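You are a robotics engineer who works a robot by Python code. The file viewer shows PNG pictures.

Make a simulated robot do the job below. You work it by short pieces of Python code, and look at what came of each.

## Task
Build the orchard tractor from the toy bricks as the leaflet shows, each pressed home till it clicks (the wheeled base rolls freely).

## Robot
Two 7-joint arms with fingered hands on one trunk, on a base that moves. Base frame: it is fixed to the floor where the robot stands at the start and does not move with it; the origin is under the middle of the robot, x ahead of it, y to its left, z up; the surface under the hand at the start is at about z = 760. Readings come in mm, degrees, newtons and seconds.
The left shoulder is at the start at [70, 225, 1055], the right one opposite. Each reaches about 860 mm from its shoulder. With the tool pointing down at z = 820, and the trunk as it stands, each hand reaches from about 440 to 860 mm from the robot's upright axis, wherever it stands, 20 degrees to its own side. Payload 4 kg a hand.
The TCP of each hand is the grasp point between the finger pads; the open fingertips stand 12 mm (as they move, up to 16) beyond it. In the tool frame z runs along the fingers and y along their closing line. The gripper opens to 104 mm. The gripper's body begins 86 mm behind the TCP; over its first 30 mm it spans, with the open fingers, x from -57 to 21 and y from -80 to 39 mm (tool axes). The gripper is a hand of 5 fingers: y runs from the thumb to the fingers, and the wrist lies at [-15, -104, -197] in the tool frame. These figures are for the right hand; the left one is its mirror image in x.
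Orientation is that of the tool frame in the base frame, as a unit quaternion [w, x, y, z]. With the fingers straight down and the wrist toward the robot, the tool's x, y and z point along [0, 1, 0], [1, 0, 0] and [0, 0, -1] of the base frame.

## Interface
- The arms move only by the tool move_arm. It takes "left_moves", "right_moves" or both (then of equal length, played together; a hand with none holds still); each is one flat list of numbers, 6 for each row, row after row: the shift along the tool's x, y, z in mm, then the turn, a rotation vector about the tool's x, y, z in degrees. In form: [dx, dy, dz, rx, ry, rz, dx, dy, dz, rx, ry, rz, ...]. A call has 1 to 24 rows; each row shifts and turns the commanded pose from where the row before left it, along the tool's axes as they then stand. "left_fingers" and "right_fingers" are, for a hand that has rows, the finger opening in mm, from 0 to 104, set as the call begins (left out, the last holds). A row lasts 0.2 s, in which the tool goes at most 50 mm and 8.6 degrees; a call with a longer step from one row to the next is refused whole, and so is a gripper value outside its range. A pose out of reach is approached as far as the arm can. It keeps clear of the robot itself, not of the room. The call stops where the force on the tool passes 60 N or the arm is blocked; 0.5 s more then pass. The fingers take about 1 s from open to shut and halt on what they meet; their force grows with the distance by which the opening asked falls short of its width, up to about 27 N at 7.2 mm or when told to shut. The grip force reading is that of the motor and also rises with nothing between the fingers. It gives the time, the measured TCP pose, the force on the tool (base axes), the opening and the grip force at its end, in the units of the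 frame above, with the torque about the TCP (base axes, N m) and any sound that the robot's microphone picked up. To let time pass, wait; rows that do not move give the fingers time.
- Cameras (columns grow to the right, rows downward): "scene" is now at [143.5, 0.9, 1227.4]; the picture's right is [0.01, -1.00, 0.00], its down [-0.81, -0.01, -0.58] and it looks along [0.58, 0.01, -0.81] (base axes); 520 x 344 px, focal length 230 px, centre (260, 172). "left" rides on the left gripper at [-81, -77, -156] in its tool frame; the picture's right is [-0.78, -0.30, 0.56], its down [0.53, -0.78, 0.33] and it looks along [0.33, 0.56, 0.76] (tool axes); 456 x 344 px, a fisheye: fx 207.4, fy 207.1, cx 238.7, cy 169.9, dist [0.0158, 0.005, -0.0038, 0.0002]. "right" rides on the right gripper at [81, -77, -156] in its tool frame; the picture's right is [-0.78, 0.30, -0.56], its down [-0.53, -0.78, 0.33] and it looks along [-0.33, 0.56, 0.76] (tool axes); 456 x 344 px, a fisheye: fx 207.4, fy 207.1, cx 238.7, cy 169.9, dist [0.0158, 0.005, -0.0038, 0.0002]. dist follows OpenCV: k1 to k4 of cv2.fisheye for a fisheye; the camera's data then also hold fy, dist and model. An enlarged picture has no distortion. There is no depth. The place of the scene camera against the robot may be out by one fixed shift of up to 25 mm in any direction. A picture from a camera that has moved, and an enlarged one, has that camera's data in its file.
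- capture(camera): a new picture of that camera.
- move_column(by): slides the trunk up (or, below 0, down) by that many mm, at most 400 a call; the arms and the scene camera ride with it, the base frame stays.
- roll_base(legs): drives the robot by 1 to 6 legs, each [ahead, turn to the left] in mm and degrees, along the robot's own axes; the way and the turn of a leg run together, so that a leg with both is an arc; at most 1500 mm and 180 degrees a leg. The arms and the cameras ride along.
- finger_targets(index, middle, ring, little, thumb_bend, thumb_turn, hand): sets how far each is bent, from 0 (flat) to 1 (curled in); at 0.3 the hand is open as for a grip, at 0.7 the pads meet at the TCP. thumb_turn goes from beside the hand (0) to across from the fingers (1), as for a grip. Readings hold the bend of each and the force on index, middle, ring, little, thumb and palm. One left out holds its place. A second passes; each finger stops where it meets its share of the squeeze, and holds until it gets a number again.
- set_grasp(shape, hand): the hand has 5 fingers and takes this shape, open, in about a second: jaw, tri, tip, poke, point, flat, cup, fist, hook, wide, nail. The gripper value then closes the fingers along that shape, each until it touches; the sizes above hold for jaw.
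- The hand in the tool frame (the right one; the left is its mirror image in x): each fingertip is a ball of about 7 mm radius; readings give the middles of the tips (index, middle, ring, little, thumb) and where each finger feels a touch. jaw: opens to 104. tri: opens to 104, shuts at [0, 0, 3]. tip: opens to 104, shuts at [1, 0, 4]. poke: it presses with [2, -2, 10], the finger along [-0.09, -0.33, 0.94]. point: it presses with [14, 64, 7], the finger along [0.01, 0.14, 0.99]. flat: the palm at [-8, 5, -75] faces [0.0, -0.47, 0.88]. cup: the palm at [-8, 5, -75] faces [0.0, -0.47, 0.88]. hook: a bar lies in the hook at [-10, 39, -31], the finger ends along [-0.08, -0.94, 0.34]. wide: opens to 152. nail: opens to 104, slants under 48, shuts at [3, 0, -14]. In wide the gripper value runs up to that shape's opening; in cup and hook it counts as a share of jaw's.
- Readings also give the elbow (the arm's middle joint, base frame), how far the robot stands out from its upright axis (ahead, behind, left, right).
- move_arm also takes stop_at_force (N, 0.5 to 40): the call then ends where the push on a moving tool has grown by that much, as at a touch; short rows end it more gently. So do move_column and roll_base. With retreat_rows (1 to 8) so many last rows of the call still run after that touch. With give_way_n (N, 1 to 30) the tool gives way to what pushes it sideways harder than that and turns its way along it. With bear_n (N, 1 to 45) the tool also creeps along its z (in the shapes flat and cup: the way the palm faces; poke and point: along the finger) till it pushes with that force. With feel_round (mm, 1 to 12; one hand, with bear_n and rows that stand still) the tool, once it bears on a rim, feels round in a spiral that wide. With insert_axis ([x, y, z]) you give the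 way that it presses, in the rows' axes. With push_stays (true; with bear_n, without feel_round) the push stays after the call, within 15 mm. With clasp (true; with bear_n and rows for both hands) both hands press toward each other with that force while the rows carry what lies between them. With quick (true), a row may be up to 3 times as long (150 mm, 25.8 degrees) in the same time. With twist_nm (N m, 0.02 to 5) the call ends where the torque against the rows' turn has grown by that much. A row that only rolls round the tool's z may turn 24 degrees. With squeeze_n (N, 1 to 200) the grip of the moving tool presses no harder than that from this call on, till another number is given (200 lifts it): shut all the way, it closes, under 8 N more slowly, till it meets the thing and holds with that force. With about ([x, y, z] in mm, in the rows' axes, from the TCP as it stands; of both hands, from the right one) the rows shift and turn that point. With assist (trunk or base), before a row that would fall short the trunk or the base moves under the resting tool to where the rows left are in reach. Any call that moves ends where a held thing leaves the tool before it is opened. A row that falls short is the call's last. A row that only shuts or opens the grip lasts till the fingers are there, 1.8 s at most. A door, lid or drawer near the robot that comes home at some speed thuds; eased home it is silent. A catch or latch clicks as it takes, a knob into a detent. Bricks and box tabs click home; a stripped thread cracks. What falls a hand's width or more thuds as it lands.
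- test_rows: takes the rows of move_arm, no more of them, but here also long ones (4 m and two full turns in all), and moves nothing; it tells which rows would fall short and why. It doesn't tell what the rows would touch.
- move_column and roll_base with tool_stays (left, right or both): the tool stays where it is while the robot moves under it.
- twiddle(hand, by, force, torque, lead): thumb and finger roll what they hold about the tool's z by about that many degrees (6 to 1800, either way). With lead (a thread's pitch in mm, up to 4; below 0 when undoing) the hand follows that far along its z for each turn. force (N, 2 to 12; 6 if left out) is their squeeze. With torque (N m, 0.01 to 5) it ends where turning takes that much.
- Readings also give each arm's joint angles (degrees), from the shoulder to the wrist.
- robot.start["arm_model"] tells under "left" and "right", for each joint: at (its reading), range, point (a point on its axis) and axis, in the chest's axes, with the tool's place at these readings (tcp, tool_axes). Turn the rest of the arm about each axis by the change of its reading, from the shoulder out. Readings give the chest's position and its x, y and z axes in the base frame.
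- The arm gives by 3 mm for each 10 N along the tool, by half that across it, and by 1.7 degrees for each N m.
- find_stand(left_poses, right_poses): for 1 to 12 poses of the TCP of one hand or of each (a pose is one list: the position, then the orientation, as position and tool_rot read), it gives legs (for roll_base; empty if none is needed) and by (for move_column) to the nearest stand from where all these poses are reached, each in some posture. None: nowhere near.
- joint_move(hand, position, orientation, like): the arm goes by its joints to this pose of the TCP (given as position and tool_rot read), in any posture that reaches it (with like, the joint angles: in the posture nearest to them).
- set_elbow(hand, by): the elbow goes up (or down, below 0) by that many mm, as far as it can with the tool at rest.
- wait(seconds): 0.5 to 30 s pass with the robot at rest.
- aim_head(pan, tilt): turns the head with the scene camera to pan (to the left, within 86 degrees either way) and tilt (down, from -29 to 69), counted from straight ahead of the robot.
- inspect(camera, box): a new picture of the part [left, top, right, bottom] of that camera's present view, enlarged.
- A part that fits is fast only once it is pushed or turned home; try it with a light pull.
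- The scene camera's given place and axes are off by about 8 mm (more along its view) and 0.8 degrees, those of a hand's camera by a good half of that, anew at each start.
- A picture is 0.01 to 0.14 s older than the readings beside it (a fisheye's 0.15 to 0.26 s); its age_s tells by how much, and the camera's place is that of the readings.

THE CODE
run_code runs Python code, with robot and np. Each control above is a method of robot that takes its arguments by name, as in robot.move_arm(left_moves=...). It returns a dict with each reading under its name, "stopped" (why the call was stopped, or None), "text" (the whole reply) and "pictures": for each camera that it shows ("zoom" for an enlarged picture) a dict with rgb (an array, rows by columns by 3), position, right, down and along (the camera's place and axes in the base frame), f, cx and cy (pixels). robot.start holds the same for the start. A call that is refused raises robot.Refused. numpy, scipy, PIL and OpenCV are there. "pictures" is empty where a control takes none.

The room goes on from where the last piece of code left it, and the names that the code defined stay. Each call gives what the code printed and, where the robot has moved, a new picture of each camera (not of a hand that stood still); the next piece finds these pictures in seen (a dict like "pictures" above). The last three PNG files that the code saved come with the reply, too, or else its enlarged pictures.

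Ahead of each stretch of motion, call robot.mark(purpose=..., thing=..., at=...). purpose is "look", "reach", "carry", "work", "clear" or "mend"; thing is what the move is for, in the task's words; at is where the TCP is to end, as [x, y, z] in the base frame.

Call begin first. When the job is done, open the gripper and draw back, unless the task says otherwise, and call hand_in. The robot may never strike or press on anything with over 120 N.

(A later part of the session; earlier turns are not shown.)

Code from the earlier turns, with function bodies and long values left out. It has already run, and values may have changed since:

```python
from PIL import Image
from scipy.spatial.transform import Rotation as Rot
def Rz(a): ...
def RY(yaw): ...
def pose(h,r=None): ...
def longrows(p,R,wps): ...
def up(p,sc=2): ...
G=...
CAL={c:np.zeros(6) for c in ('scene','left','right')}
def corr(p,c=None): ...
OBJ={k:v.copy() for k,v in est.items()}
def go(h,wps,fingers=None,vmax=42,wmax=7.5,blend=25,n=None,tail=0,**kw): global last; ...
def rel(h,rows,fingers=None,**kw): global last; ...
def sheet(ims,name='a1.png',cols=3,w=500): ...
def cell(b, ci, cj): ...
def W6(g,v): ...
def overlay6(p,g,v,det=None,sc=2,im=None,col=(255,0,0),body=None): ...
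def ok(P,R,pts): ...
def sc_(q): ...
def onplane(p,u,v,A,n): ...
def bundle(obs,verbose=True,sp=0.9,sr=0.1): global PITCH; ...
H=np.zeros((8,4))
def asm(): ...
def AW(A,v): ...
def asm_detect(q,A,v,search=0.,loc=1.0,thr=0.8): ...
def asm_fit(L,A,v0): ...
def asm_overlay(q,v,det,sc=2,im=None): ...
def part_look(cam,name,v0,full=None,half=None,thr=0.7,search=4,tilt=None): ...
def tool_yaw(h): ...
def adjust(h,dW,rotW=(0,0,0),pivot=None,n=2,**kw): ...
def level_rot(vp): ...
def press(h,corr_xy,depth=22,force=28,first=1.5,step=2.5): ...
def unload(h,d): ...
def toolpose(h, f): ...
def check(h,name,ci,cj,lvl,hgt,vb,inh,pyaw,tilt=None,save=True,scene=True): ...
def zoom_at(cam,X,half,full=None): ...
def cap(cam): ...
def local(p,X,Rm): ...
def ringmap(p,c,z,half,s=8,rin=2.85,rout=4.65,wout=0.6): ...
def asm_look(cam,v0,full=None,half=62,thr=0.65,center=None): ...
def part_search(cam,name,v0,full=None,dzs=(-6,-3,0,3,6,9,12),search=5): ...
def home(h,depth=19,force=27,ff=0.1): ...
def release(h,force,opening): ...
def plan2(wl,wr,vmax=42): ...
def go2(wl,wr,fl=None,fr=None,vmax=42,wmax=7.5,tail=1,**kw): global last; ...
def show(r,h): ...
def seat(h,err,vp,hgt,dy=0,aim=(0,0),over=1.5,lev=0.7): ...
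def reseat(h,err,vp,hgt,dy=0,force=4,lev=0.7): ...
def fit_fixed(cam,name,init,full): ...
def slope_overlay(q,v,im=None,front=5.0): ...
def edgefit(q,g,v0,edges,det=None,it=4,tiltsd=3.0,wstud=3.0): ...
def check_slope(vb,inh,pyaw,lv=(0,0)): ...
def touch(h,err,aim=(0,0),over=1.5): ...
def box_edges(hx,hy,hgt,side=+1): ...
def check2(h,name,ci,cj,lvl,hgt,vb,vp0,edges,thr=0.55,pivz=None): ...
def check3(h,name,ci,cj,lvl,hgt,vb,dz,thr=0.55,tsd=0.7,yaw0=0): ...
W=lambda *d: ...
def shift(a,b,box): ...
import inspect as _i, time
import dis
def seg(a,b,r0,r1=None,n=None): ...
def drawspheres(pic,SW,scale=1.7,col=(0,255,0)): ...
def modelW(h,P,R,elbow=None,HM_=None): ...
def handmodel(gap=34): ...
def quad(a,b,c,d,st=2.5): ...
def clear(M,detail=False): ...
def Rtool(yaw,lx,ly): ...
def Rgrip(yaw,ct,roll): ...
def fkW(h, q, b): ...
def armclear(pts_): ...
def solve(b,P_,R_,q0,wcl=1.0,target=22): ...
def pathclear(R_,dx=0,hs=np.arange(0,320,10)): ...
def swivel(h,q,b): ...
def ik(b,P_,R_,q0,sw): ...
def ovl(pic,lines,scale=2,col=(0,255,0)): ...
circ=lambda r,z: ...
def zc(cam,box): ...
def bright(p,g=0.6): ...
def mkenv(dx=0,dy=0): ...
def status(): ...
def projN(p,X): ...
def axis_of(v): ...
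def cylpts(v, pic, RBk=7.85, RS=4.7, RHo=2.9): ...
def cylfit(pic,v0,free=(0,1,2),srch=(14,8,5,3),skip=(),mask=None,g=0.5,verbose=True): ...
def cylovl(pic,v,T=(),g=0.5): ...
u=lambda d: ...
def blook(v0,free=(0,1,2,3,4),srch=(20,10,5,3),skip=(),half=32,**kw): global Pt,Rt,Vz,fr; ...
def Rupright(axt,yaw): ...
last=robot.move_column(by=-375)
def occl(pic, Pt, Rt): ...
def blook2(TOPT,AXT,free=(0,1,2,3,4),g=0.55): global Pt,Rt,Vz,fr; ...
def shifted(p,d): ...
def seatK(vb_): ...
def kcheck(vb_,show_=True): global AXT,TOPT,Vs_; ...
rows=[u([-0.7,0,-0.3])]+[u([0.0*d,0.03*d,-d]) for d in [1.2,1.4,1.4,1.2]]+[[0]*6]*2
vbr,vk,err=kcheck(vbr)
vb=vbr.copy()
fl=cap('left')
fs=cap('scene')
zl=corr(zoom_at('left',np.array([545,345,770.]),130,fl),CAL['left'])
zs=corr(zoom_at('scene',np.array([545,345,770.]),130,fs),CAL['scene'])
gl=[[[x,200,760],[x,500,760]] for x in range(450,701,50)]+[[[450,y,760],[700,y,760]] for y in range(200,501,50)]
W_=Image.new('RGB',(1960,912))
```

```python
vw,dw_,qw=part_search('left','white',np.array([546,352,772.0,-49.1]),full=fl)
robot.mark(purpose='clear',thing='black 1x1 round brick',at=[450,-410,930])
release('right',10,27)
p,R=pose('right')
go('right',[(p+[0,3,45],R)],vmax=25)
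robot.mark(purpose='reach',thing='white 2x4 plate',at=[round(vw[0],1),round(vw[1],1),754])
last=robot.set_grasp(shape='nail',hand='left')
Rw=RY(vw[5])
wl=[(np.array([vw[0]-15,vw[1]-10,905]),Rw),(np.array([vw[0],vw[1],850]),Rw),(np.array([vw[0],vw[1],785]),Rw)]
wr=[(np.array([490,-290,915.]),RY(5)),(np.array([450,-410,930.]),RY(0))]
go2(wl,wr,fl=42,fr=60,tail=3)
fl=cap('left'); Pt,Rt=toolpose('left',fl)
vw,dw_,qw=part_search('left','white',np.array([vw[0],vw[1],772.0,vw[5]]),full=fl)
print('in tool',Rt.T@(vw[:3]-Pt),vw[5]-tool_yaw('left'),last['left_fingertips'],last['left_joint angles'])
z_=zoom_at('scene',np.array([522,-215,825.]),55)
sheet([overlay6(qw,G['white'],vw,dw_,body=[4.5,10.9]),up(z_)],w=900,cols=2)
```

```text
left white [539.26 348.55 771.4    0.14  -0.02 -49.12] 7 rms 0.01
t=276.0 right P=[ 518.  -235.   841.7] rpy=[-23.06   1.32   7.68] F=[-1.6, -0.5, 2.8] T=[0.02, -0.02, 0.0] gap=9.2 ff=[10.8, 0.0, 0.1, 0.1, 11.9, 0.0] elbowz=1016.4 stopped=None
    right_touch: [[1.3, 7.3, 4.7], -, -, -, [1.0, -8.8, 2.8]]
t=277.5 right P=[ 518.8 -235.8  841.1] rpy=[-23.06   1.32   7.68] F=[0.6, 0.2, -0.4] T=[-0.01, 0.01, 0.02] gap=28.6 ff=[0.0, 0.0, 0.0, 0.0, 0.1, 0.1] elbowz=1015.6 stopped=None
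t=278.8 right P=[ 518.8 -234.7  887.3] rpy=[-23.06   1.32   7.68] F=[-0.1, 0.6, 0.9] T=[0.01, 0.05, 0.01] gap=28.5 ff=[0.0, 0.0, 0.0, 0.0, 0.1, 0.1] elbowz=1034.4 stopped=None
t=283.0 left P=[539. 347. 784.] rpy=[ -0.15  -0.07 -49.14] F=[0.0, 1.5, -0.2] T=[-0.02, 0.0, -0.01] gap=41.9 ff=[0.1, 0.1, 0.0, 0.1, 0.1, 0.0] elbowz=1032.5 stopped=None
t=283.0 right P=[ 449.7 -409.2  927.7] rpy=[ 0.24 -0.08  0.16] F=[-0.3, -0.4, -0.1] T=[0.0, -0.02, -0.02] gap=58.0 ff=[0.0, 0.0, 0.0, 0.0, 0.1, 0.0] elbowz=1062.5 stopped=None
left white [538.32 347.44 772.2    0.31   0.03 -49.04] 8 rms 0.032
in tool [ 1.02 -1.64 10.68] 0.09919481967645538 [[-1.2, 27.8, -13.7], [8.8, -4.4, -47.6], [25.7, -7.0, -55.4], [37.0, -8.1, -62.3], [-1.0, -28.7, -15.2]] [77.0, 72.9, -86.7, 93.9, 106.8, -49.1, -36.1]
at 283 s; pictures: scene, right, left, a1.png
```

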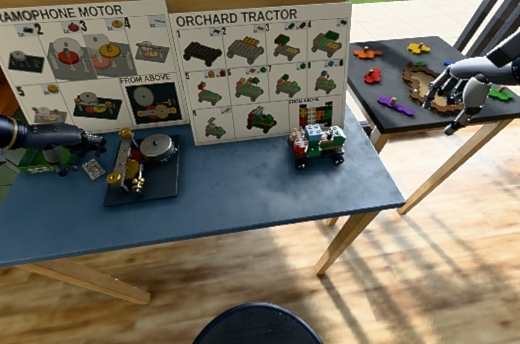

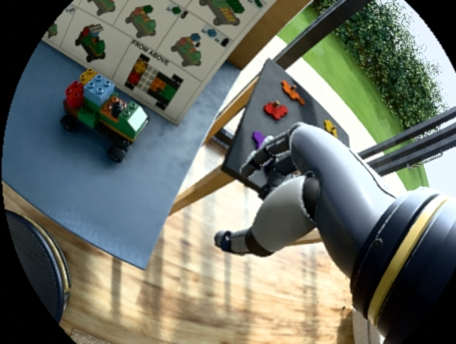

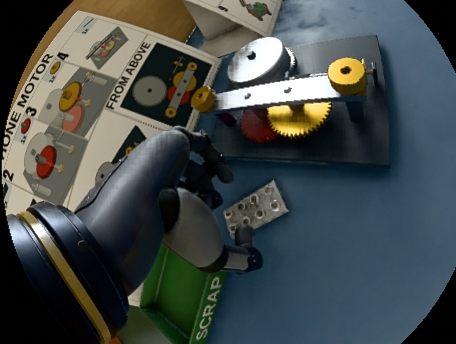

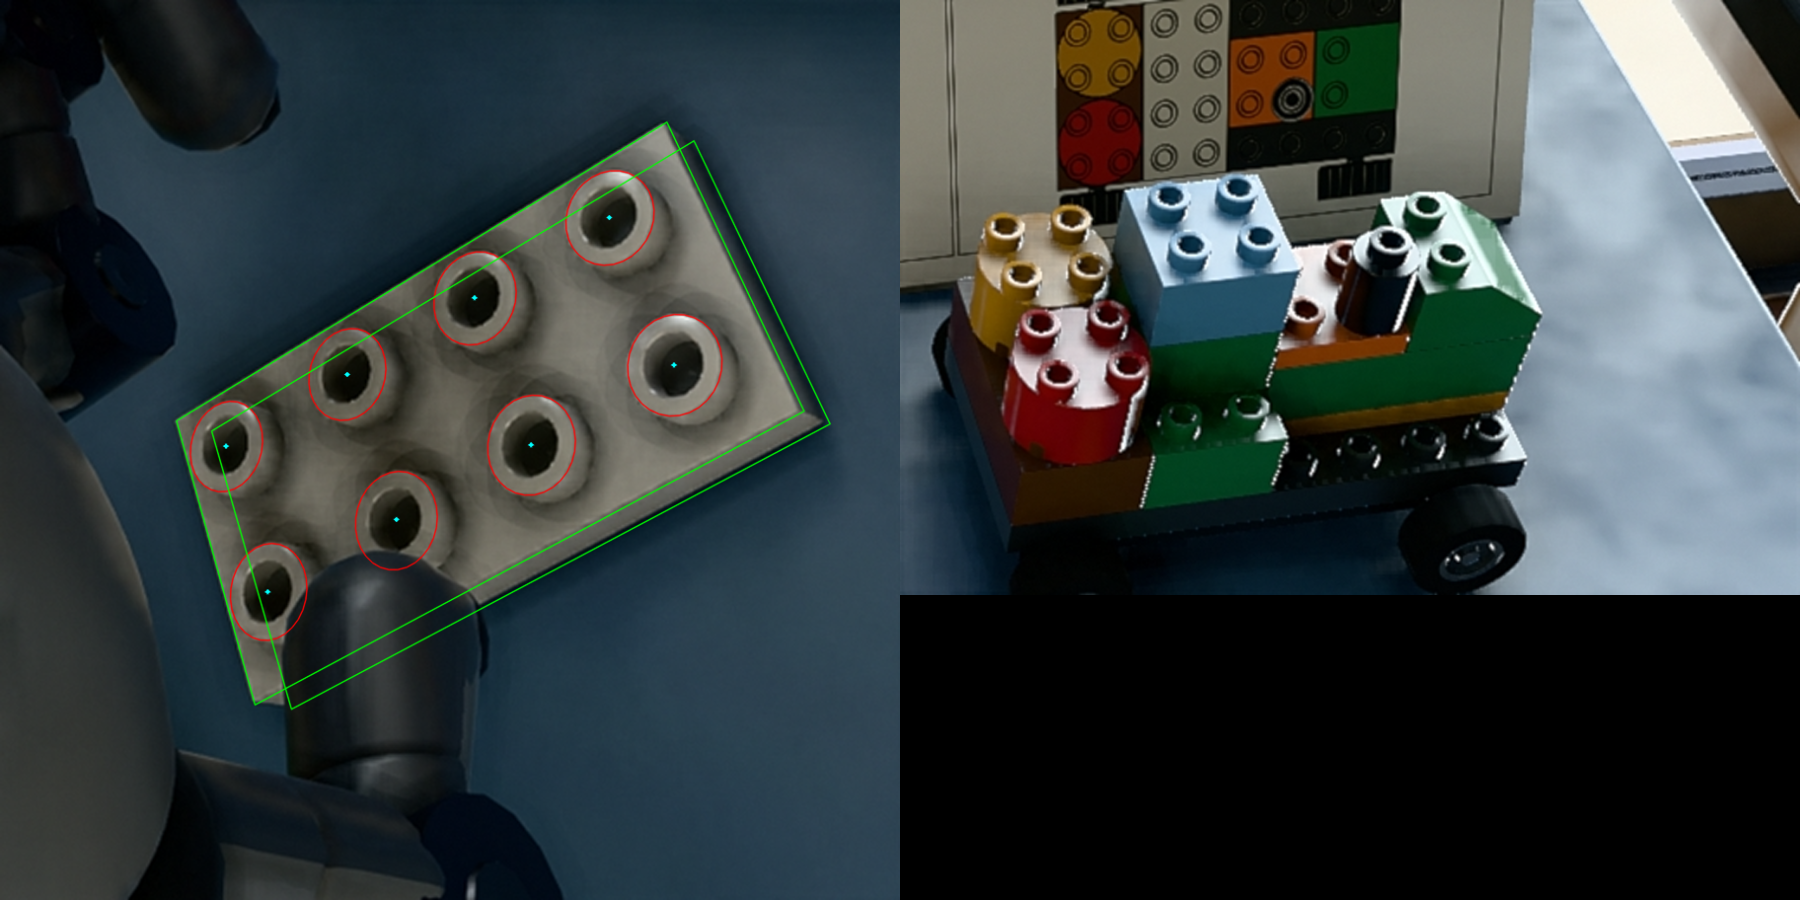

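```python
rows=[[2.2,-0.7,8,0,0,0],[1.1,-0.3,8,0,0,0],[0,0,6,0,0,0],[0,0,4,0,0,0],[0,0,2.5,0,0,0],[0,0,2,0,0,0],[0,0,2,0,0,0],[0,0,2,0,0,0],[0]*6]
rel('left',rows,stop_at_force=3)
fl=cap('left'); Pt,Rt=toolpose('left',fl)
vw,dw_,qw=part_search('left','white',np.array([vw[0],vw[1],772.0,vw[5]]),full=fl)
print('in tool',Rt.T@(vw[:3]-Pt),vw[5]-tool_yaw('left'),last['left_fingertips'])
sheet([overlay6(qw,G['white'],vw,dw_,body=[4.5,10.9])],w=900,cols=1)
```

```text
t=285.7 left P=[540.9 349.3 754.3] rpy=[ -0.08  -0.21 -48.93] F=[-0.1, 0.1, 1.7] T=[-0.01, -0.02, 0.04] gap=41.9 ff=[1.1, 0.0, 0.0, 0.0, 0.1, 0.0] elbowz=1021.8 stopped=stopped in row 9 (left hand): the force on the tool changed by as much as was asked; the commanded pose now lies on the row's line, as far along as the tool got
    left_touch: [[-5.3, 23.8, -5.7], -, -, -, -]
left white [537.59 347.98 771.3   -0.21   0.04 -49.28] 6 rms 0.053
in tool [ -2.81  -0.48 -19.12] -0.35647407487204674 [[-1.2, 27.8, -13.7], [8.8, -4.4, -47.6], [25.7, -7.0, -55.4], [37.0, -8.1, -62.3], [-1.0, -28.7, -15.2]]
at 286 s; pictures: scene, left, a1.png
```

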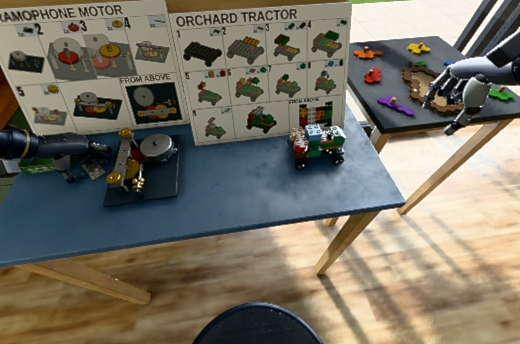

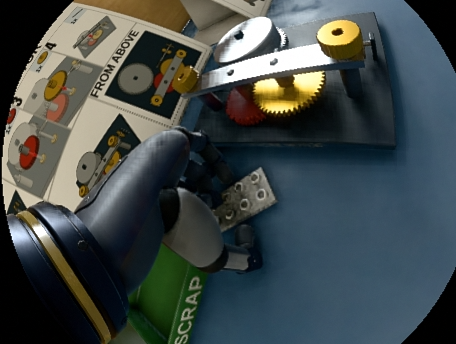

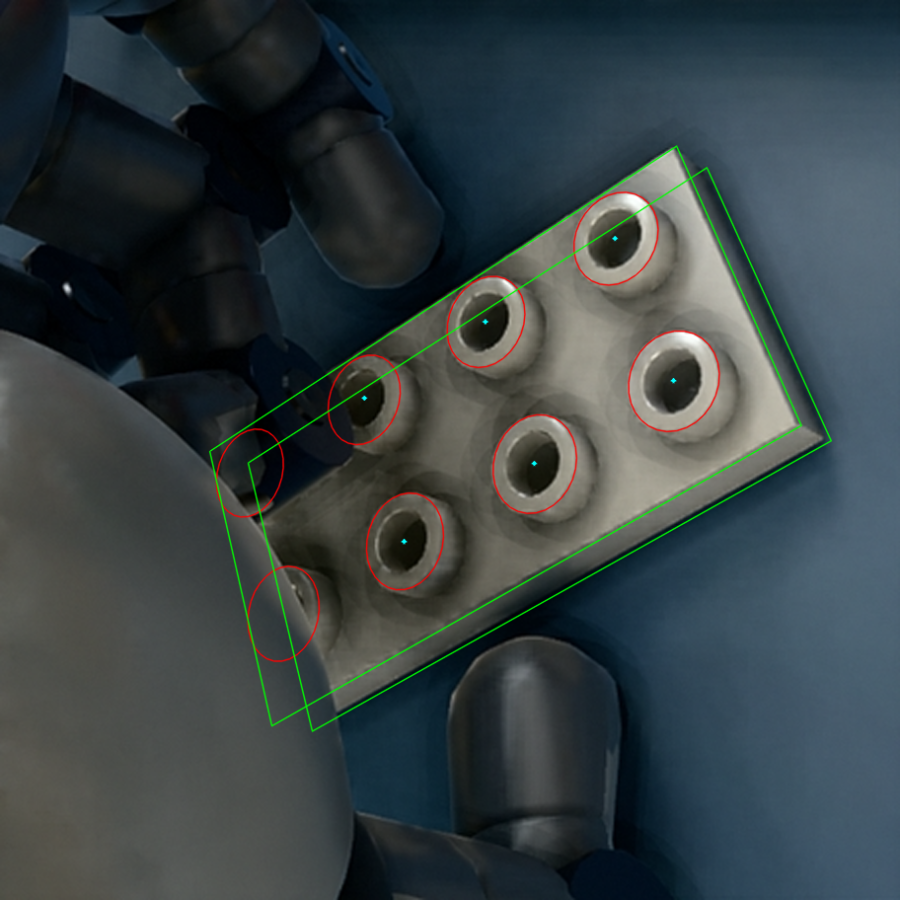

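```python
rel('left',[[0]*6]*2,fingers=0,squeeze_n=6,bear_n=3)
robot.mark(purpose='carry',thing='white 2x4 plate',at=[523,-197,846])
rel('left',[[0,0,-3,0,0,0],[0,0,-5,0,0,0],[0,0,-8,0,0,0],[0,0,-8,0,0,0],[0,0,-8,0,0,0],[0]*6,[0]*6])
fl=cap('left'); Pt,Rt=toolpose('left',fl)
X0=Pt+Rt@np.array([-2.8,-0.5,-19])
vw,dw_,qw=part_search('left','white',np.array([X0[0],X0[1],X0[2],vw[5]]),full=fl)
print('in tool',Rt.T@(vw[:3]-Pt),vw[5]-tool_yaw('left'),last['left_fingertips'])
sheet([overlay6(qw,G['white'],vw,dw_,body=[4.5,10.9]),up(zoom_at('scene',vw[:3],40))],w=900,cols=2)
```

```text
t=287.6 left P=[541.  349.4 754.3] rpy=[ -0.04  -0.11 -48.93] F=[-0.8, 0.1, 2.3] T=[0.02, -0.01, -0.01] gap=26.4 ff=[6.5, 0.0, 0.0, 0.0, 6.9, 0.0] elbowz=1021.8 stopped=None
    left_touch: [[-0.8, 15.3, -9.6], -, -, -, [0.5, -17.3, -10.2]]
t=289.1 left P=[542.  350.5 785.1] rpy=[ -0.04  -0.11 -49.04] F=[0.2, -0.2, 0.5] T=[-0.04, 0.06, 0.03] gap=26.0 ff=[5.6, 0.1, 0.0, 0.0, 5.5, 0.1] elbowz=1029.0 stopped=None
    left_touch: [[0.1, 14.6, -10.2], -, -, -, [-0.4, -16.2, -9.0]]
left white [537.6  349.65 801.54   5.52  -0.43 -49.73] 6 rms 0.036
in tool [ -3.72  -1.56 -17.85] -0.6927357033867949 [[-2.7, 20.2, -12.5], [8.9, -3.3, -58.2], [25.0, -5.2, -65.4], [36.7, -5.9, -69.1], [-1.9, -21.3, -14.6]]
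at 289 s; pictures: scene, left, a1.png
```

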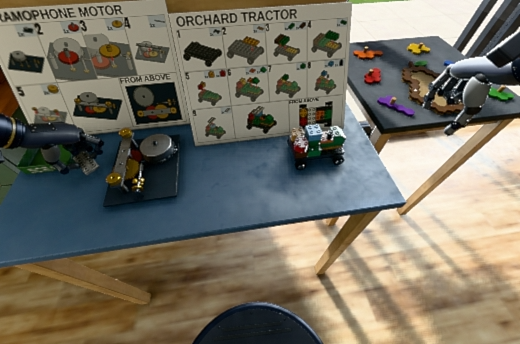

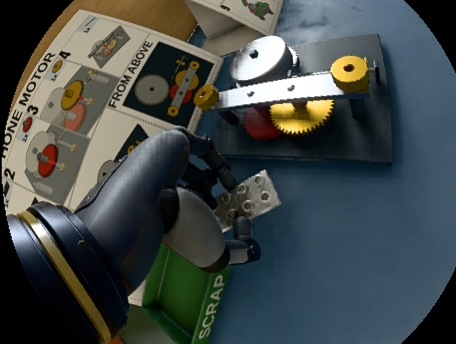

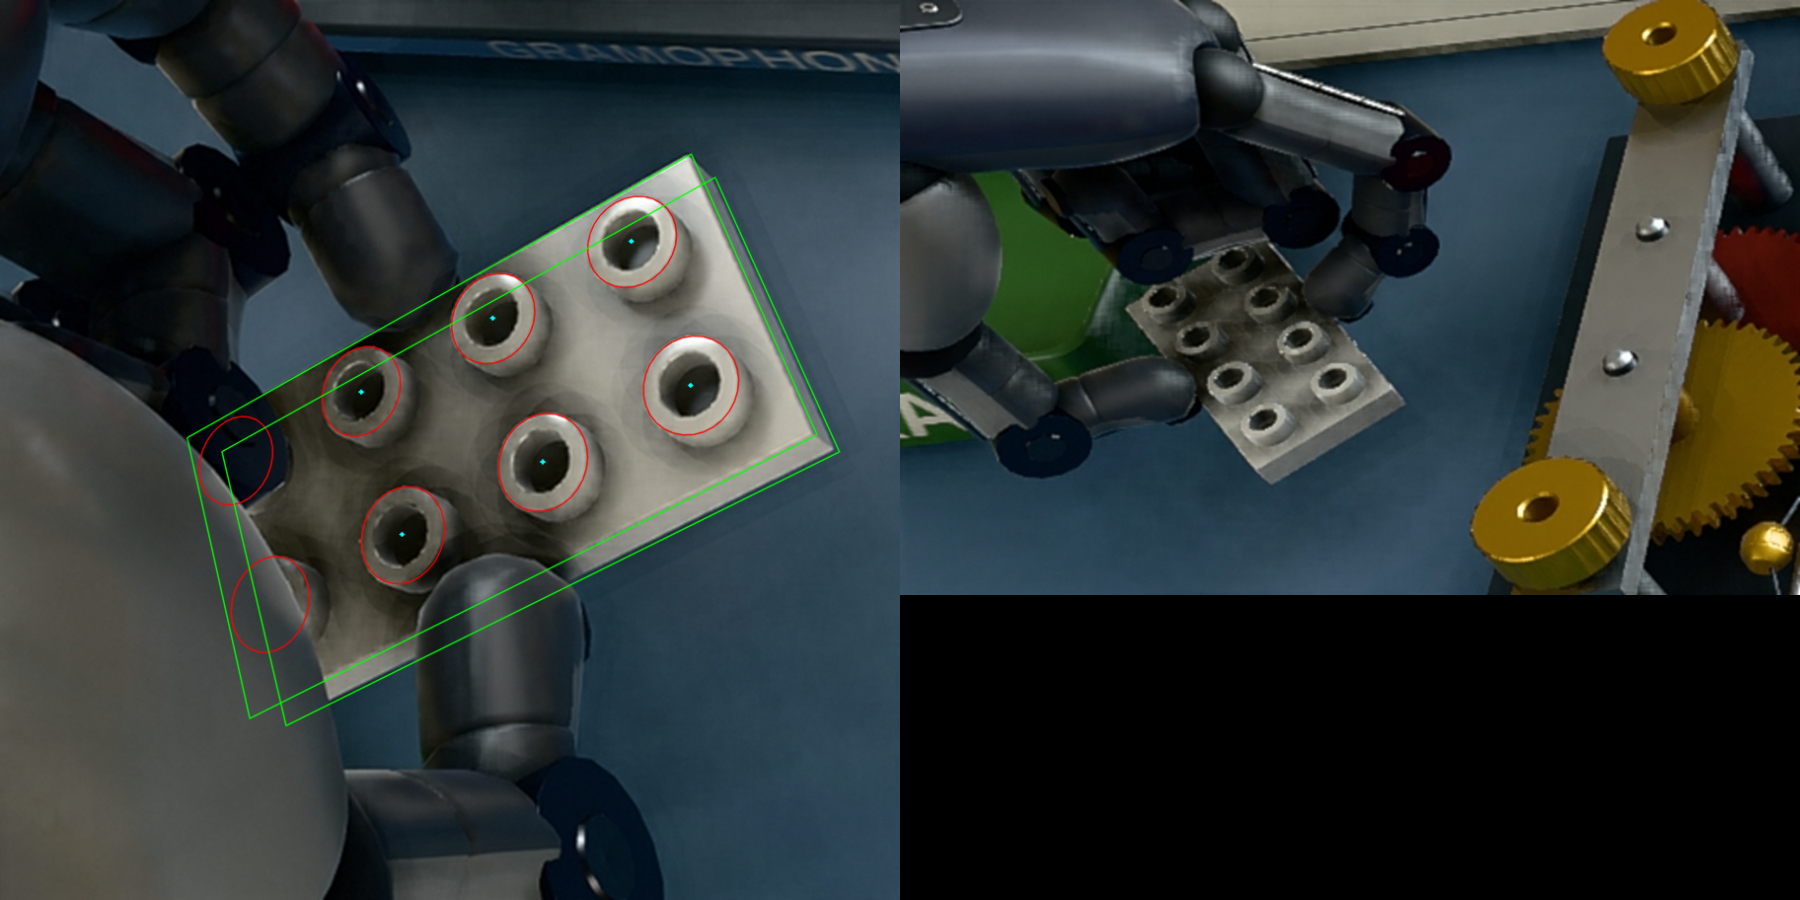

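```python
INHw=Rt.T@(vw[:3]-Pt); pyw=vw[5]-tool_yaw('left')
dis.dis(W6)
c=cell(vb,2.5,1.5)
Rg=RY(vb[3]-90-pyw)
tg=np.array([c[0],c[1],797.6+64+15])-Rg@INHw
p,R=pose('left')
wps=[(np.array([p[0],p[1],880]),R),(np.array([525,60,888]),RY(-70)),(np.array([tg[0],tg[1]+12,885]),Rg),(tg,Rg)]
t_=robot.test_rows(left_moves=[float(x) for x in np.ravel(longrows(p,R,wps))])
print(t_['text'])
```

```text
2           RESUME                   0
              LOAD_FAST                1 (v)
              LOAD_CONST               0 (None)
              LOAD_CONST               1 (3)
              BINARY_SLICE
              LOAD_GLOBAL              0 (np)
              LOAD_ATTR                2 (c_)
              LOAD_FAST                0 (g)
              LOAD_GLOBAL              4 (PITCH)
              BINARY_OP                5 (*)
              LOAD_GLOBAL              0 (np)
              LOAD_ATTR                7 (zeros + NULL|self)
              LOAD_GLOBAL              9 (len + NULL)
              LOAD_FAST                0 (g)
              CALL                     1
              CALL                     1
              BUILD_TUPLE              2
              BINARY_SUBSCR
              LOAD_GLOBAL             10 (Rot)
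              LOAD_ATTR               13 (from_euler + NULL|self)
              LOAD_CONST               2 ('xyz')
              LOAD_FAST                1 (v)
              LOAD_CONST               1 (3)
              LOAD_CONST               0 (None)
              BINARY_SLICE
              LOAD_CONST               3 (True)
              LOAD_CONST               4 (('degrees',))
              CALL_KW                  3
              LOAD_ATTR               15 (as_matrix + NULL|self)
              CALL                     0
              LOAD_ATTR               16 (T)
              BINARY_OP                4 (@)
              BINARY_OP                0 (+)
              RETURN_VALUE
every row is in reach
left fingertips at the last pose, as now bent (base frame): [[523.0, -218.0, 873.0], [534.0, -194.0, 919.0], [550.0, -191.0, 925.0], [562.0, -190.0, 930.0], [522.0, -176.0, 874.0]]
at 289 s; pictures: scene
```

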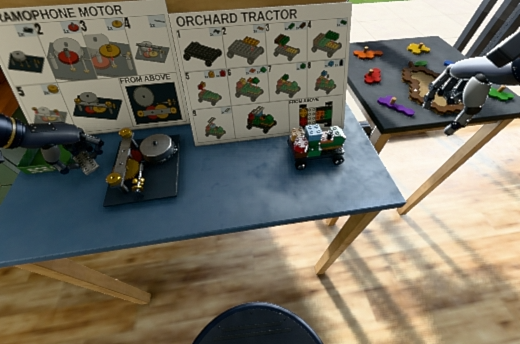

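```python
Rrel=Rt.T@Rot.from_euler('xyz',vw[3:],degrees=True).as_matrix()
Rg=Rz(vb[3]-90)@Rrel.T
tg=np.array([c[0],c[1],797.6+64+15])-Rg@INHw
wps=[(np.array([p[0],p[1],880]),R),(np.array([525,60,888]),RY(-70)),(np.array([tg[0],tg[1]+12,885]),Rg),(tg,Rg)]
go('left',wps,vmax=36,tail=3)
def wcheck(vb_,show_=True):
    global INHw,Rrel,Pt,Rt,fl
    fl=cap('left'); Pt,Rt=toolpose('left',fl)
    vb2,db_,qb_=asm_look('left',vb_,full=fl)
    v0=np.r_[Pt+Rt@INHw,Rot.from_matrix(Rt@Rrel).as_euler('xyz',degrees=True)]
    vp,dp,qp=part_look('left','white',v0,full=fl)
    Rp=Rot.from_euler('xyz',vp[3:],degrees=True).as_matrix()
    INHw=Rt.T@(vp[:3]-Pt); Rrel=Rt.T@Rp
    seat_=cell(vb2,2.5,1.5)+[0,0,9*6.4-4.5]
    err=vp[:3]-Rp[:,2]*10.9-seat_
    rot=np.degrees(Rot.from_matrix(Rz(vb2[3]-90)@Rp.T).as_rotvec())
    print('in tool',INHw,'| bottom minus seat',err,'turn by',rot)
    if show_: sheet([asm_overlay(qb_,vb2,db_) if True else None,overlay6(qp,G['white'],vp,dp,body=[4.5,10.9]),up(zoom_at('scene',seat_,40))],w=640,cols=3)
    return vb2,vp,err,rot
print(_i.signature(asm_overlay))
vb,vp,err,rot=wcheck(vb)
```

```text
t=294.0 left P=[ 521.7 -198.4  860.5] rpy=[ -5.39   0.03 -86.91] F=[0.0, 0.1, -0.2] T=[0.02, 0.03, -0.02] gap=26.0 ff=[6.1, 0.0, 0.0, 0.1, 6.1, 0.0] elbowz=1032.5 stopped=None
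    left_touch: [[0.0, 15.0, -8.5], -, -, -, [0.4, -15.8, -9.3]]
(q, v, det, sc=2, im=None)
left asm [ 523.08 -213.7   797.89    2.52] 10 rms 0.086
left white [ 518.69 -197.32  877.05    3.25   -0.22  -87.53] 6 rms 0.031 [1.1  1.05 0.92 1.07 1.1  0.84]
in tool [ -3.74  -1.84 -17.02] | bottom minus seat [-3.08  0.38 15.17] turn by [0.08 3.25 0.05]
at 294 s; pictures: scene, left, a1.png
```

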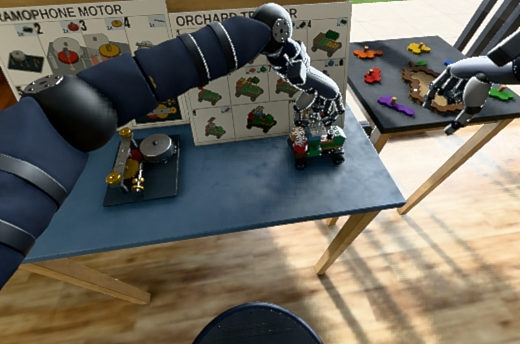

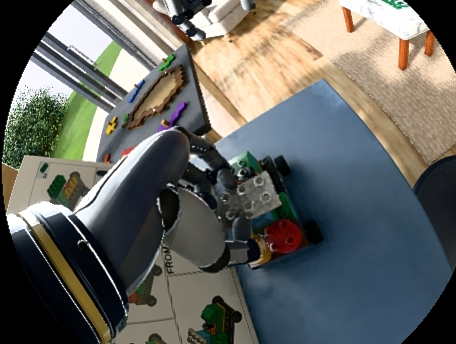

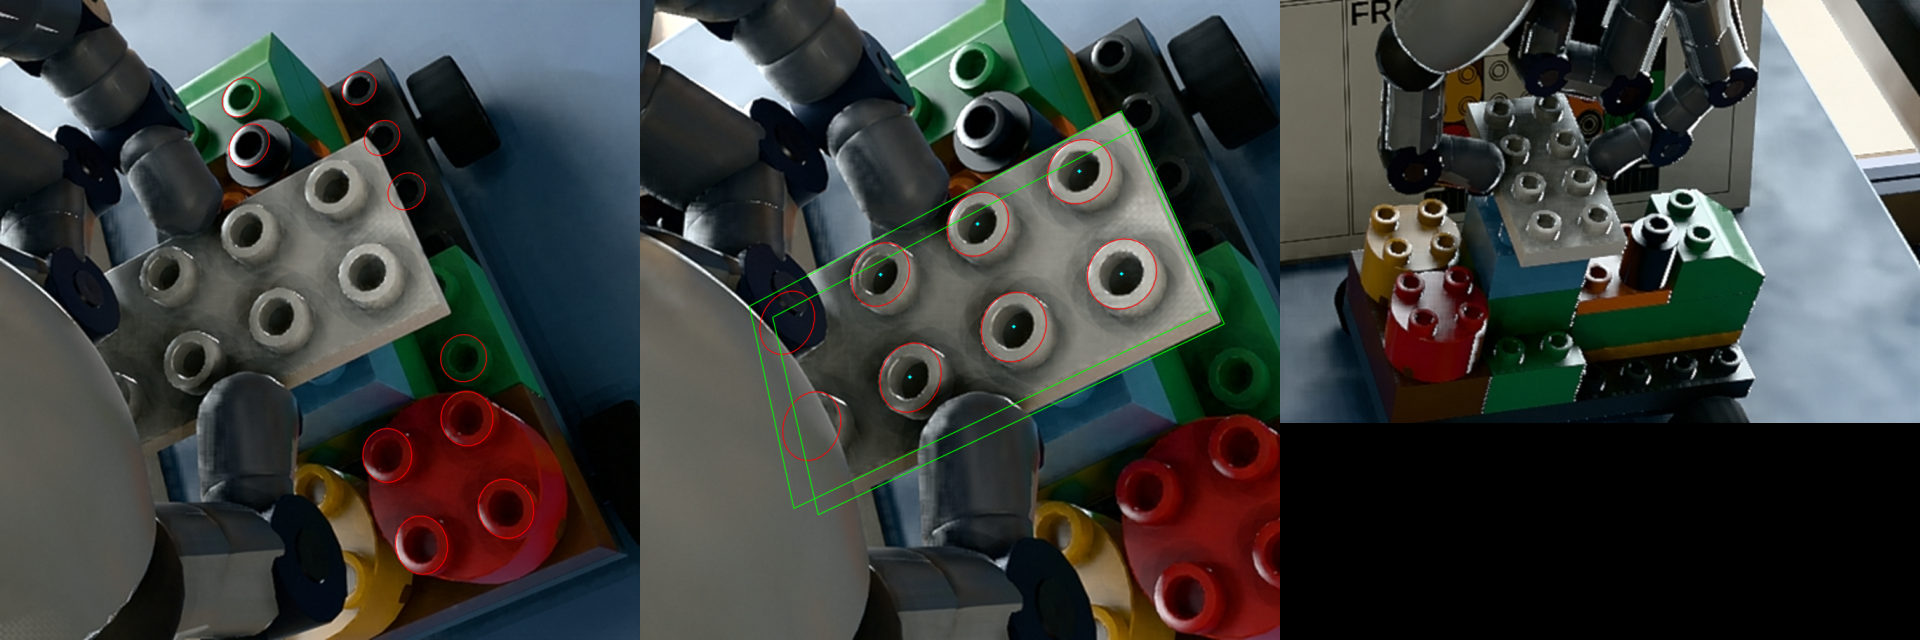

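```python
p,R=pose('left')
Rp=Rot.from_euler('xyz',vp[3:],degrees=True).as_matrix()
piv=Rt.T@(vp[:3]-Rp[:,2]*10.9-Pt)
d_=np.array([-err[0],-err[1],7.0-err[2]])
rows=[list(R.T@(d_/2))+list(R.T@(rot/2))]*2+[[0]*6]*3
rel('left',rows,about=[float(x) for x in piv])
vb,vp,err,rot=wcheck(vb)
```

```text
t=295.1 left P=[ 523.2 -198.7  853.5] rpy=[ -8.83   0.24 -86.92] F=[0.7, -0.6, -0.4] T=[0.01, 0.0, 0.01] gap=26.1 ff=[6.9, 0.0, 0.0, 0.0, 7.0, 0.0] elbowz=1024.1 stopped=None
    left_touch: [[0.9, 14.8, -9.7], -, -, -, [1.4, -16.4, -8.6]]
left asm [ 524.45 -213.7   798.2     2.55] 9 rms 0.069
left white [ 523.72 -197.8   870.07    0.51   -0.79  -88.28] 6 rms 0.027 [1.08 1.04 0.96 1.07 1.11 0.88]
in tool [ -3.27  -1.49 -17.76] | bottom minus seat [ 0.08 -0.23  7.87] turn by [0.77 0.54 0.82]
at 295 s; pictures: scene, left, a1.png
```

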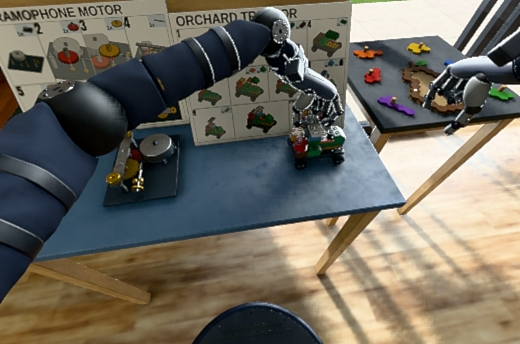

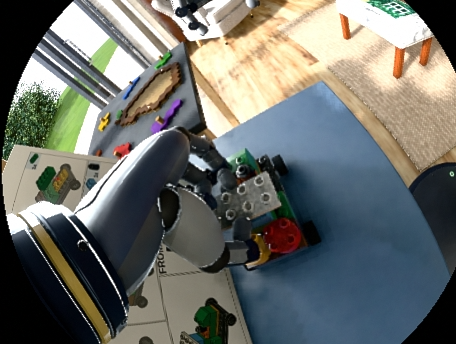

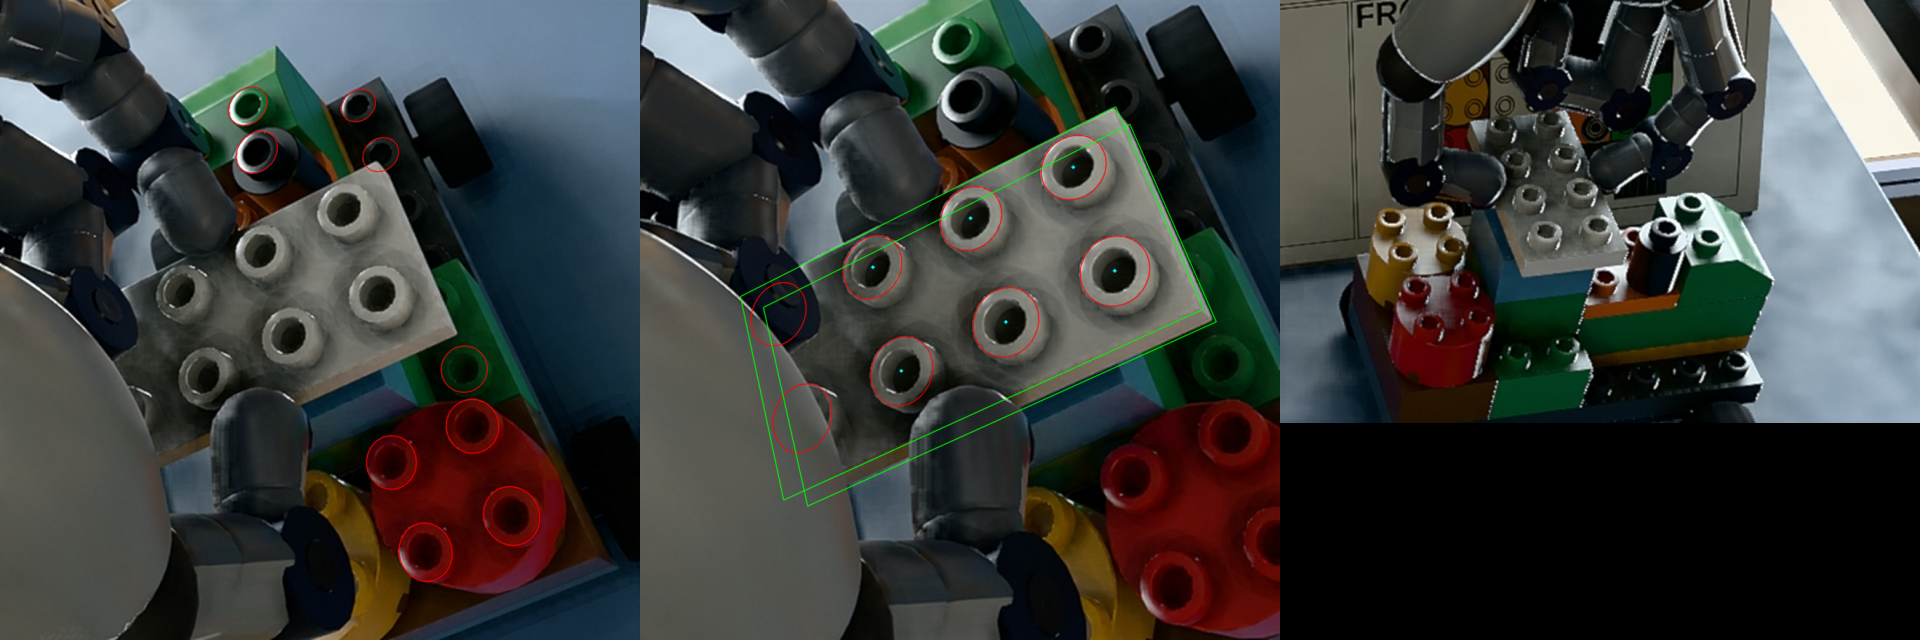

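```python
p,R=pose('left')
Rp=Rot.from_euler('xyz',vp[3:],degrees=True).as_matrix()
piv=Rt.T@(vp[:3]-Rp[:,2]*10.9-Pt)
rows=[list(R.T@np.array([-0.1,0.15,-2.0]))+list(R.T@(rot*0.6)),u([0,0,-1.4]),u([0,0,-1.1]),u([0,0,-0.9]),[0]*6,[0]*6]
rel('left',rows,about=[float(x) for x in piv],stop_at_force=2.5)
vb,vp,err,rot=wcheck(vb)
```

```text
t=296.5 left P=[ 525.2 -198.4  847.5] rpy=[ -9.16   0.86 -86.5 ] F=[-0.5, 1.5, 2.8] T=[0.01, 0.04, -0.03] gap=26.8 ff=[7.5, 0.0, 0.0, 0.1, 7.7, 0.0] elbowz=1024.8 stopped=None
    left_touch: [[0.4, 15.5, -8.9], -, -, -, [0.7, -16.1, -8.4]]
left asm [ 524.87 -213.9   798.4     2.07] 9 rms 0.064
left white [ 524.46 -198.    865.02   -0.71   -0.76  -88.25] 6 rms 0.03 [1.09 1.05 0.95 1.08 1.08 0.86]
in tool [ -3.4   -1.41 -17.82] | bottom minus seat [ 0.04 -0.24  2.63] turn by [ 0.78 -0.69  0.32]
at 297 s; pictures: scene, left, a1.png
```

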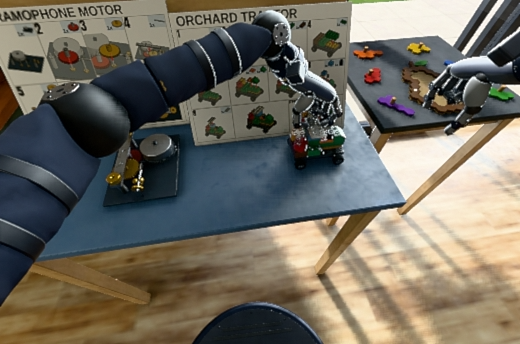

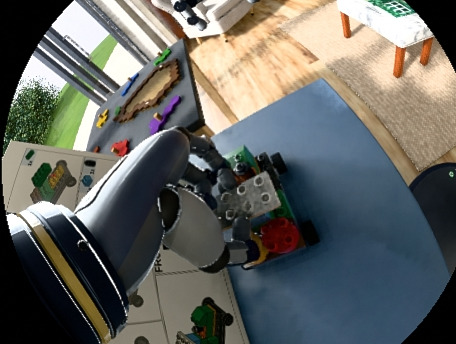

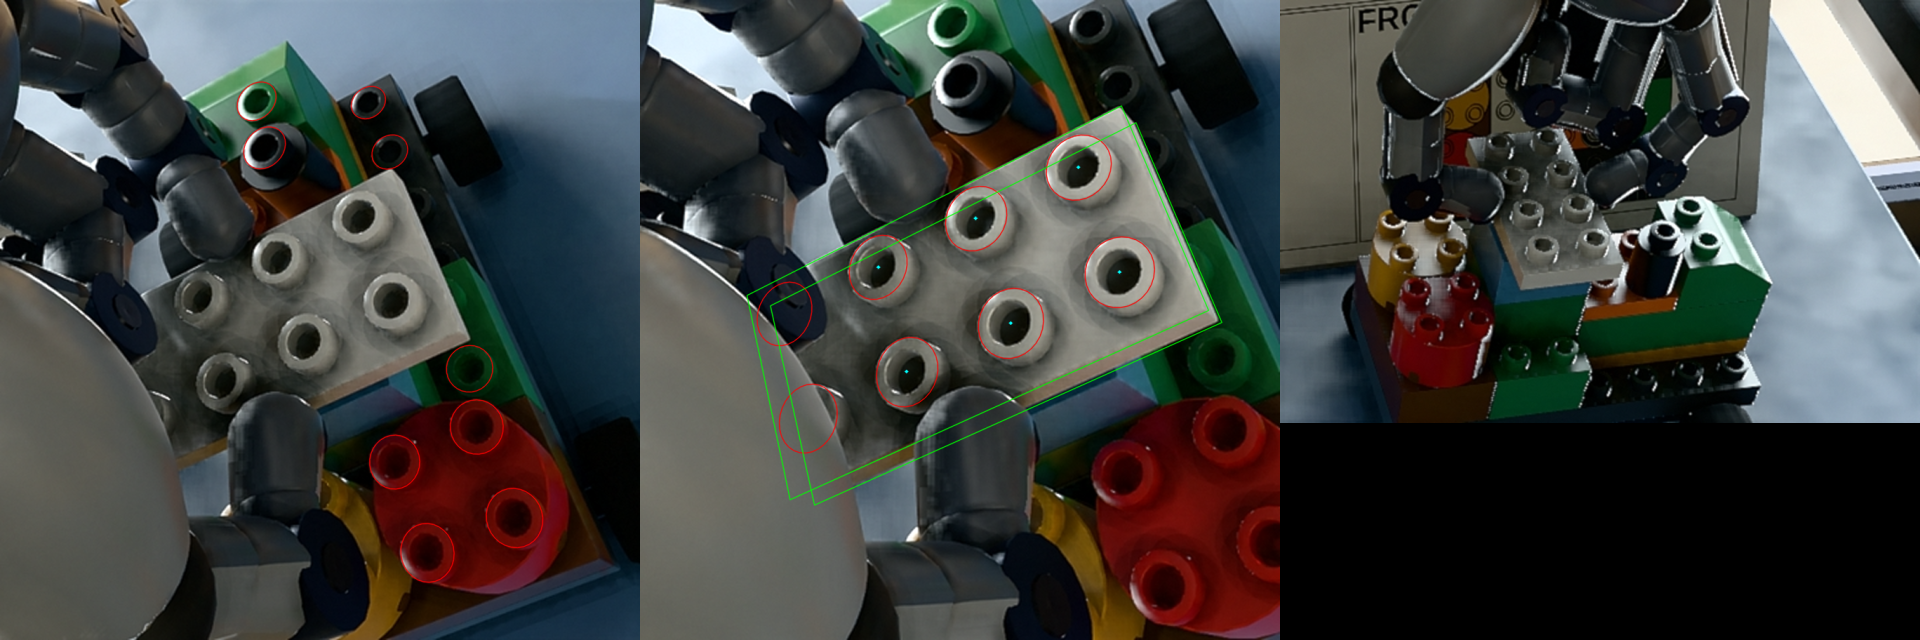

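```python
robot.mark(purpose='work',thing='white 2x4 plate',at=[525,-198,853])
rel('left',[[0]*6],fingers=38)
assert max(last['left_finger forces'])<1.0
p,R=pose('left')
ctr=cell(vb,2.5,1.5)+[0,0,64]+[0,0,3.2]        # stud tops of the resting plate, camera frame
Rn=RY(vb[3]-90)
TIPM=np.array([-3.4,-2.0,-14.6])+np.array([-0.9,-0.2,-1.7])
tg=ctr+[0,0,13]-Rn@TIPM+(p-Pt)
print(tg,p)
go('left',[(p+[0,0,9],R),(tg,Rn)],vmax=8,blend=4)
rel('left',[[0]*6],fingers=0,squeeze_n=20)
rel('left',[[0]*6])
fl=cap('left'); Pt,Rt=toolpose('left',fl)
vb,db_,qb_=asm_look('left',vb,full=fl)
T_=cell(vb,2.5,1.5)+[0,0,64]
vp,dp,qp=part_look('left','white',np.r_[T_+[0,0,3.2],0,0,vb[3]-90],full=fl,thr=0.55,search=2.5,tilt=np.array([0,0,0.7]))
tips=np.array(last['left_fingertips'])[[0,4]]
print('top minus seated',vp[:3]-T_,'yaw',vp[5]-vb[3]+90,'tips minus centre',(tips+[-0.9,-0.2,-1.7])@Rt.T+Pt-T_)
sheet([asm_overlay(qb_,vb,db_),overlay6(qp,G['white'],vp,dp,body=[4.5,10.9]),up(zoom_at('scene',T_,35))],w=640,cols=3)
```

```text
t=297.8 left P=[ 525.8 -198.9  845.9] rpy=[ -9.27   0.86 -86.5 ] F=[-0.1, 0.6, 0.4] T=[0.01, -0.02, -0.01] gap=37.8 ff=[0.0, 0.0, 0.0, 0.0, 0.0, 0.1] elbowz=1025.0 stopped=None
[ 529.42 -199.75  861.33] [ 525.8 -198.9  845.9]
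t=299.5 left P=[ 529.4 -199.5  860.3] rpy=[  0.34  -0.12 -87.71] F=[-1.0, 0.3, -0.4] T=[0.0, -0.01, -0.01] gap=37.8 ff=[0.1, 0.1, 0.0, 0.0, 0.0, 0.0] elbowz=1041.3 stopped=None
t=301.6 left P=[ 529.3 -199.5  860.2] rpy=[  0.23  -0.12 -87.82] F=[-0.7, -0.4, 0.0] T=[-0.02, 0.02, 0.02] gap=0.0 ff=[0.1, 0.0, 0.1, 0.0, 0.0, 0.0] elbowz=1041.3 stopped=None
t=302.3 left P=[ 529.3 -199.5  860.2] rpy=[  0.23  -0.12 -87.82] F=[-0.8, -0.3, -0.1] T=[-0.03, 0.0, -0.01] gap=0.0 ff=[0.1, 0.0, 0.1, 0.1, 0.1, 0.0] elbowz=1041.3 stopped=None
left asm [ 523.32 -212.72  798.14    2.09] 15 rms 0.081
left white [ 522.9  -196.68  865.17    0.08   -1.08  -88.1 ] 5 rms 0.056 [1.03 0.92 1.   0.87 0.97]
top minus seated [0.16 0.06 3.03] yaw -0.18775233591335905 tips minus centre [[-1.06 -5.33 12.32]
 [ 2.15  4.8  14.02]]
at 302 s; pictures: scene, left, a1.png
```

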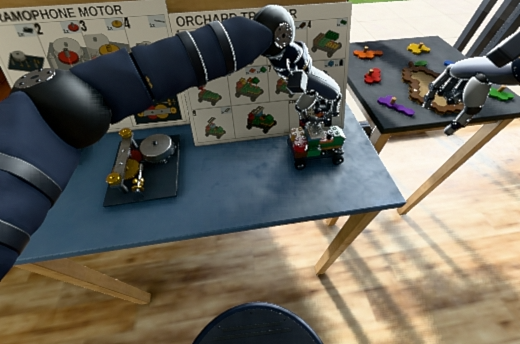

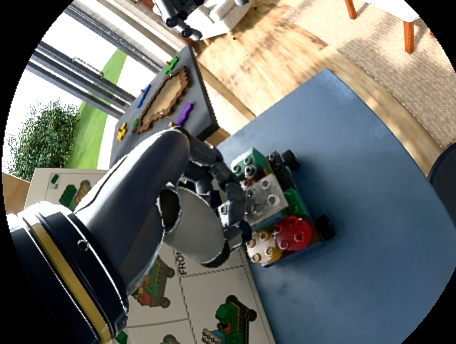

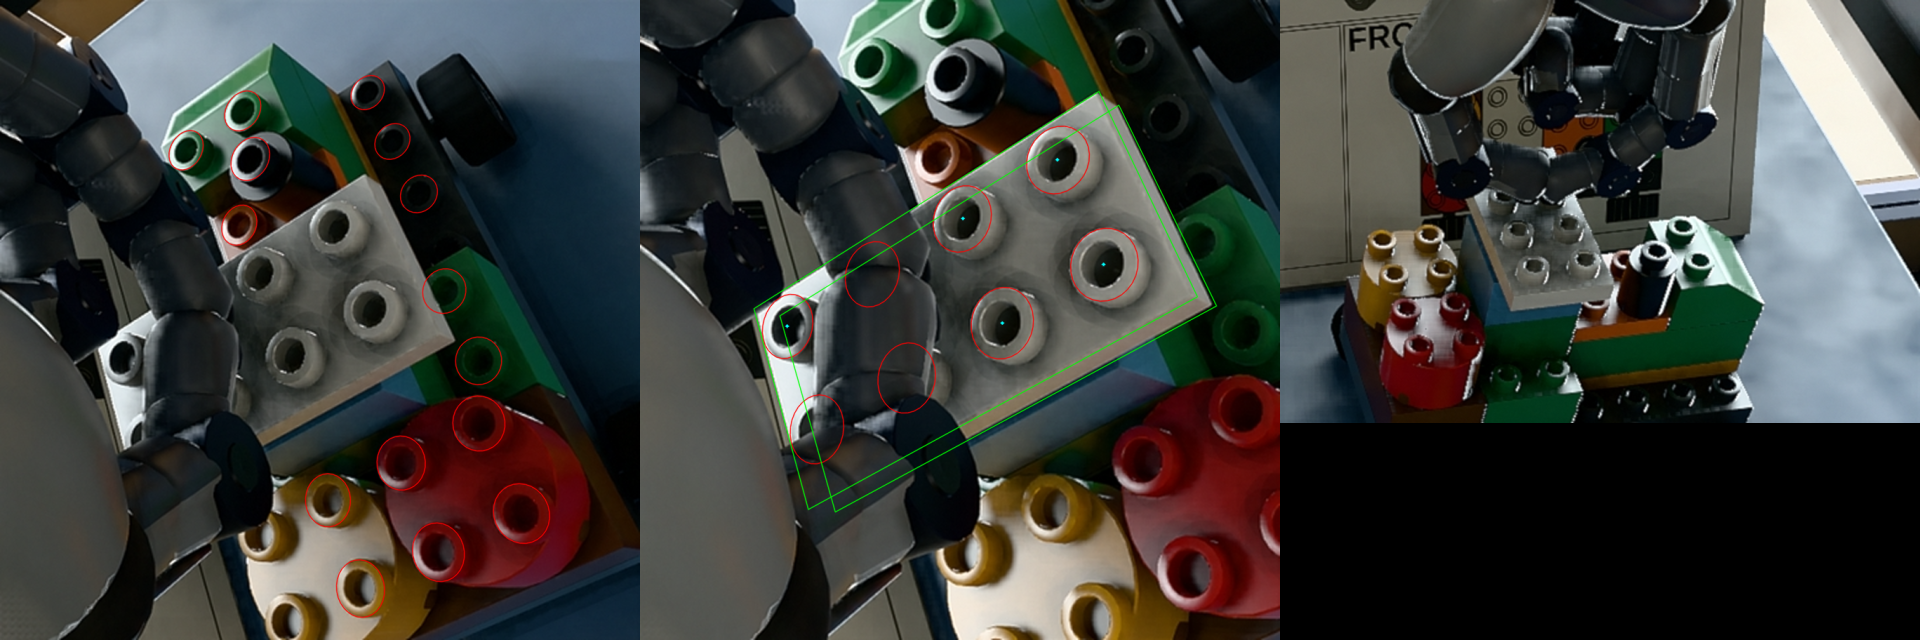

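```python
p,R=pose('left')
rows=[u([-0.4,1.3,-2.5])]+[u([0,-0.08*d,-d]) for d in [2,2.2,2.2,2.2,2.2,2.0,2.0,1.7]]+[[0]*6]*2
rel('left',rows,stop_at_force=21)
def wfinal():
    global vb
    fl=cap('left'); Pt,Rt=toolpose('left',fl)
    vb,db_,qb_=asm_look('left',vb,full=fl)
    T_=cell(vb,2.5,1.5)+[0,0,64]
    vp,dp,qp=part_look('left','white',np.r_[T_+[0,0,1],0,0,vb[3]-90],full=fl,thr=0.55,search=2.5,tilt=np.array([0,0,0.7]))
    print('top minus seated',vp[:3]-T_,'yaw',vp[5]-vb[3]+90)
    sheet([asm_overlay(qb_,vb,db_),overlay6(qp,G['white'],vp,dp,body=[4.5,10.9]),up(zoom_at('scene',T_,35))],w=640,cols=3)
wfinal()
```

```text
t=304.7 left P=[ 528.4 -198.3  851.6] rpy=[  0.34  -0.35 -87.71] F=[-0.5, 0.6, 15.7] T=[0.09, -0.01, 0.02] gap=0.0 ff=[0.0, 0.0, 0.0, 0.1, 0.1, 0.1] elbowz=1034.5 stopped=None
    heard: click
left asm [ 524.03 -214.    798.4     2.11] 16 rms 0.093
left white [ 523.61 -198.22  861.76    0.41   -1.56  -88.03] 6 rms 0.084 [1.02 0.9  0.69 1.01 0.73 0.65]
top minus seated [ 0.17 -0.21 -0.63] yaw -0.143465265295319
at 305 s; pictures: scene, left, a1.png
```

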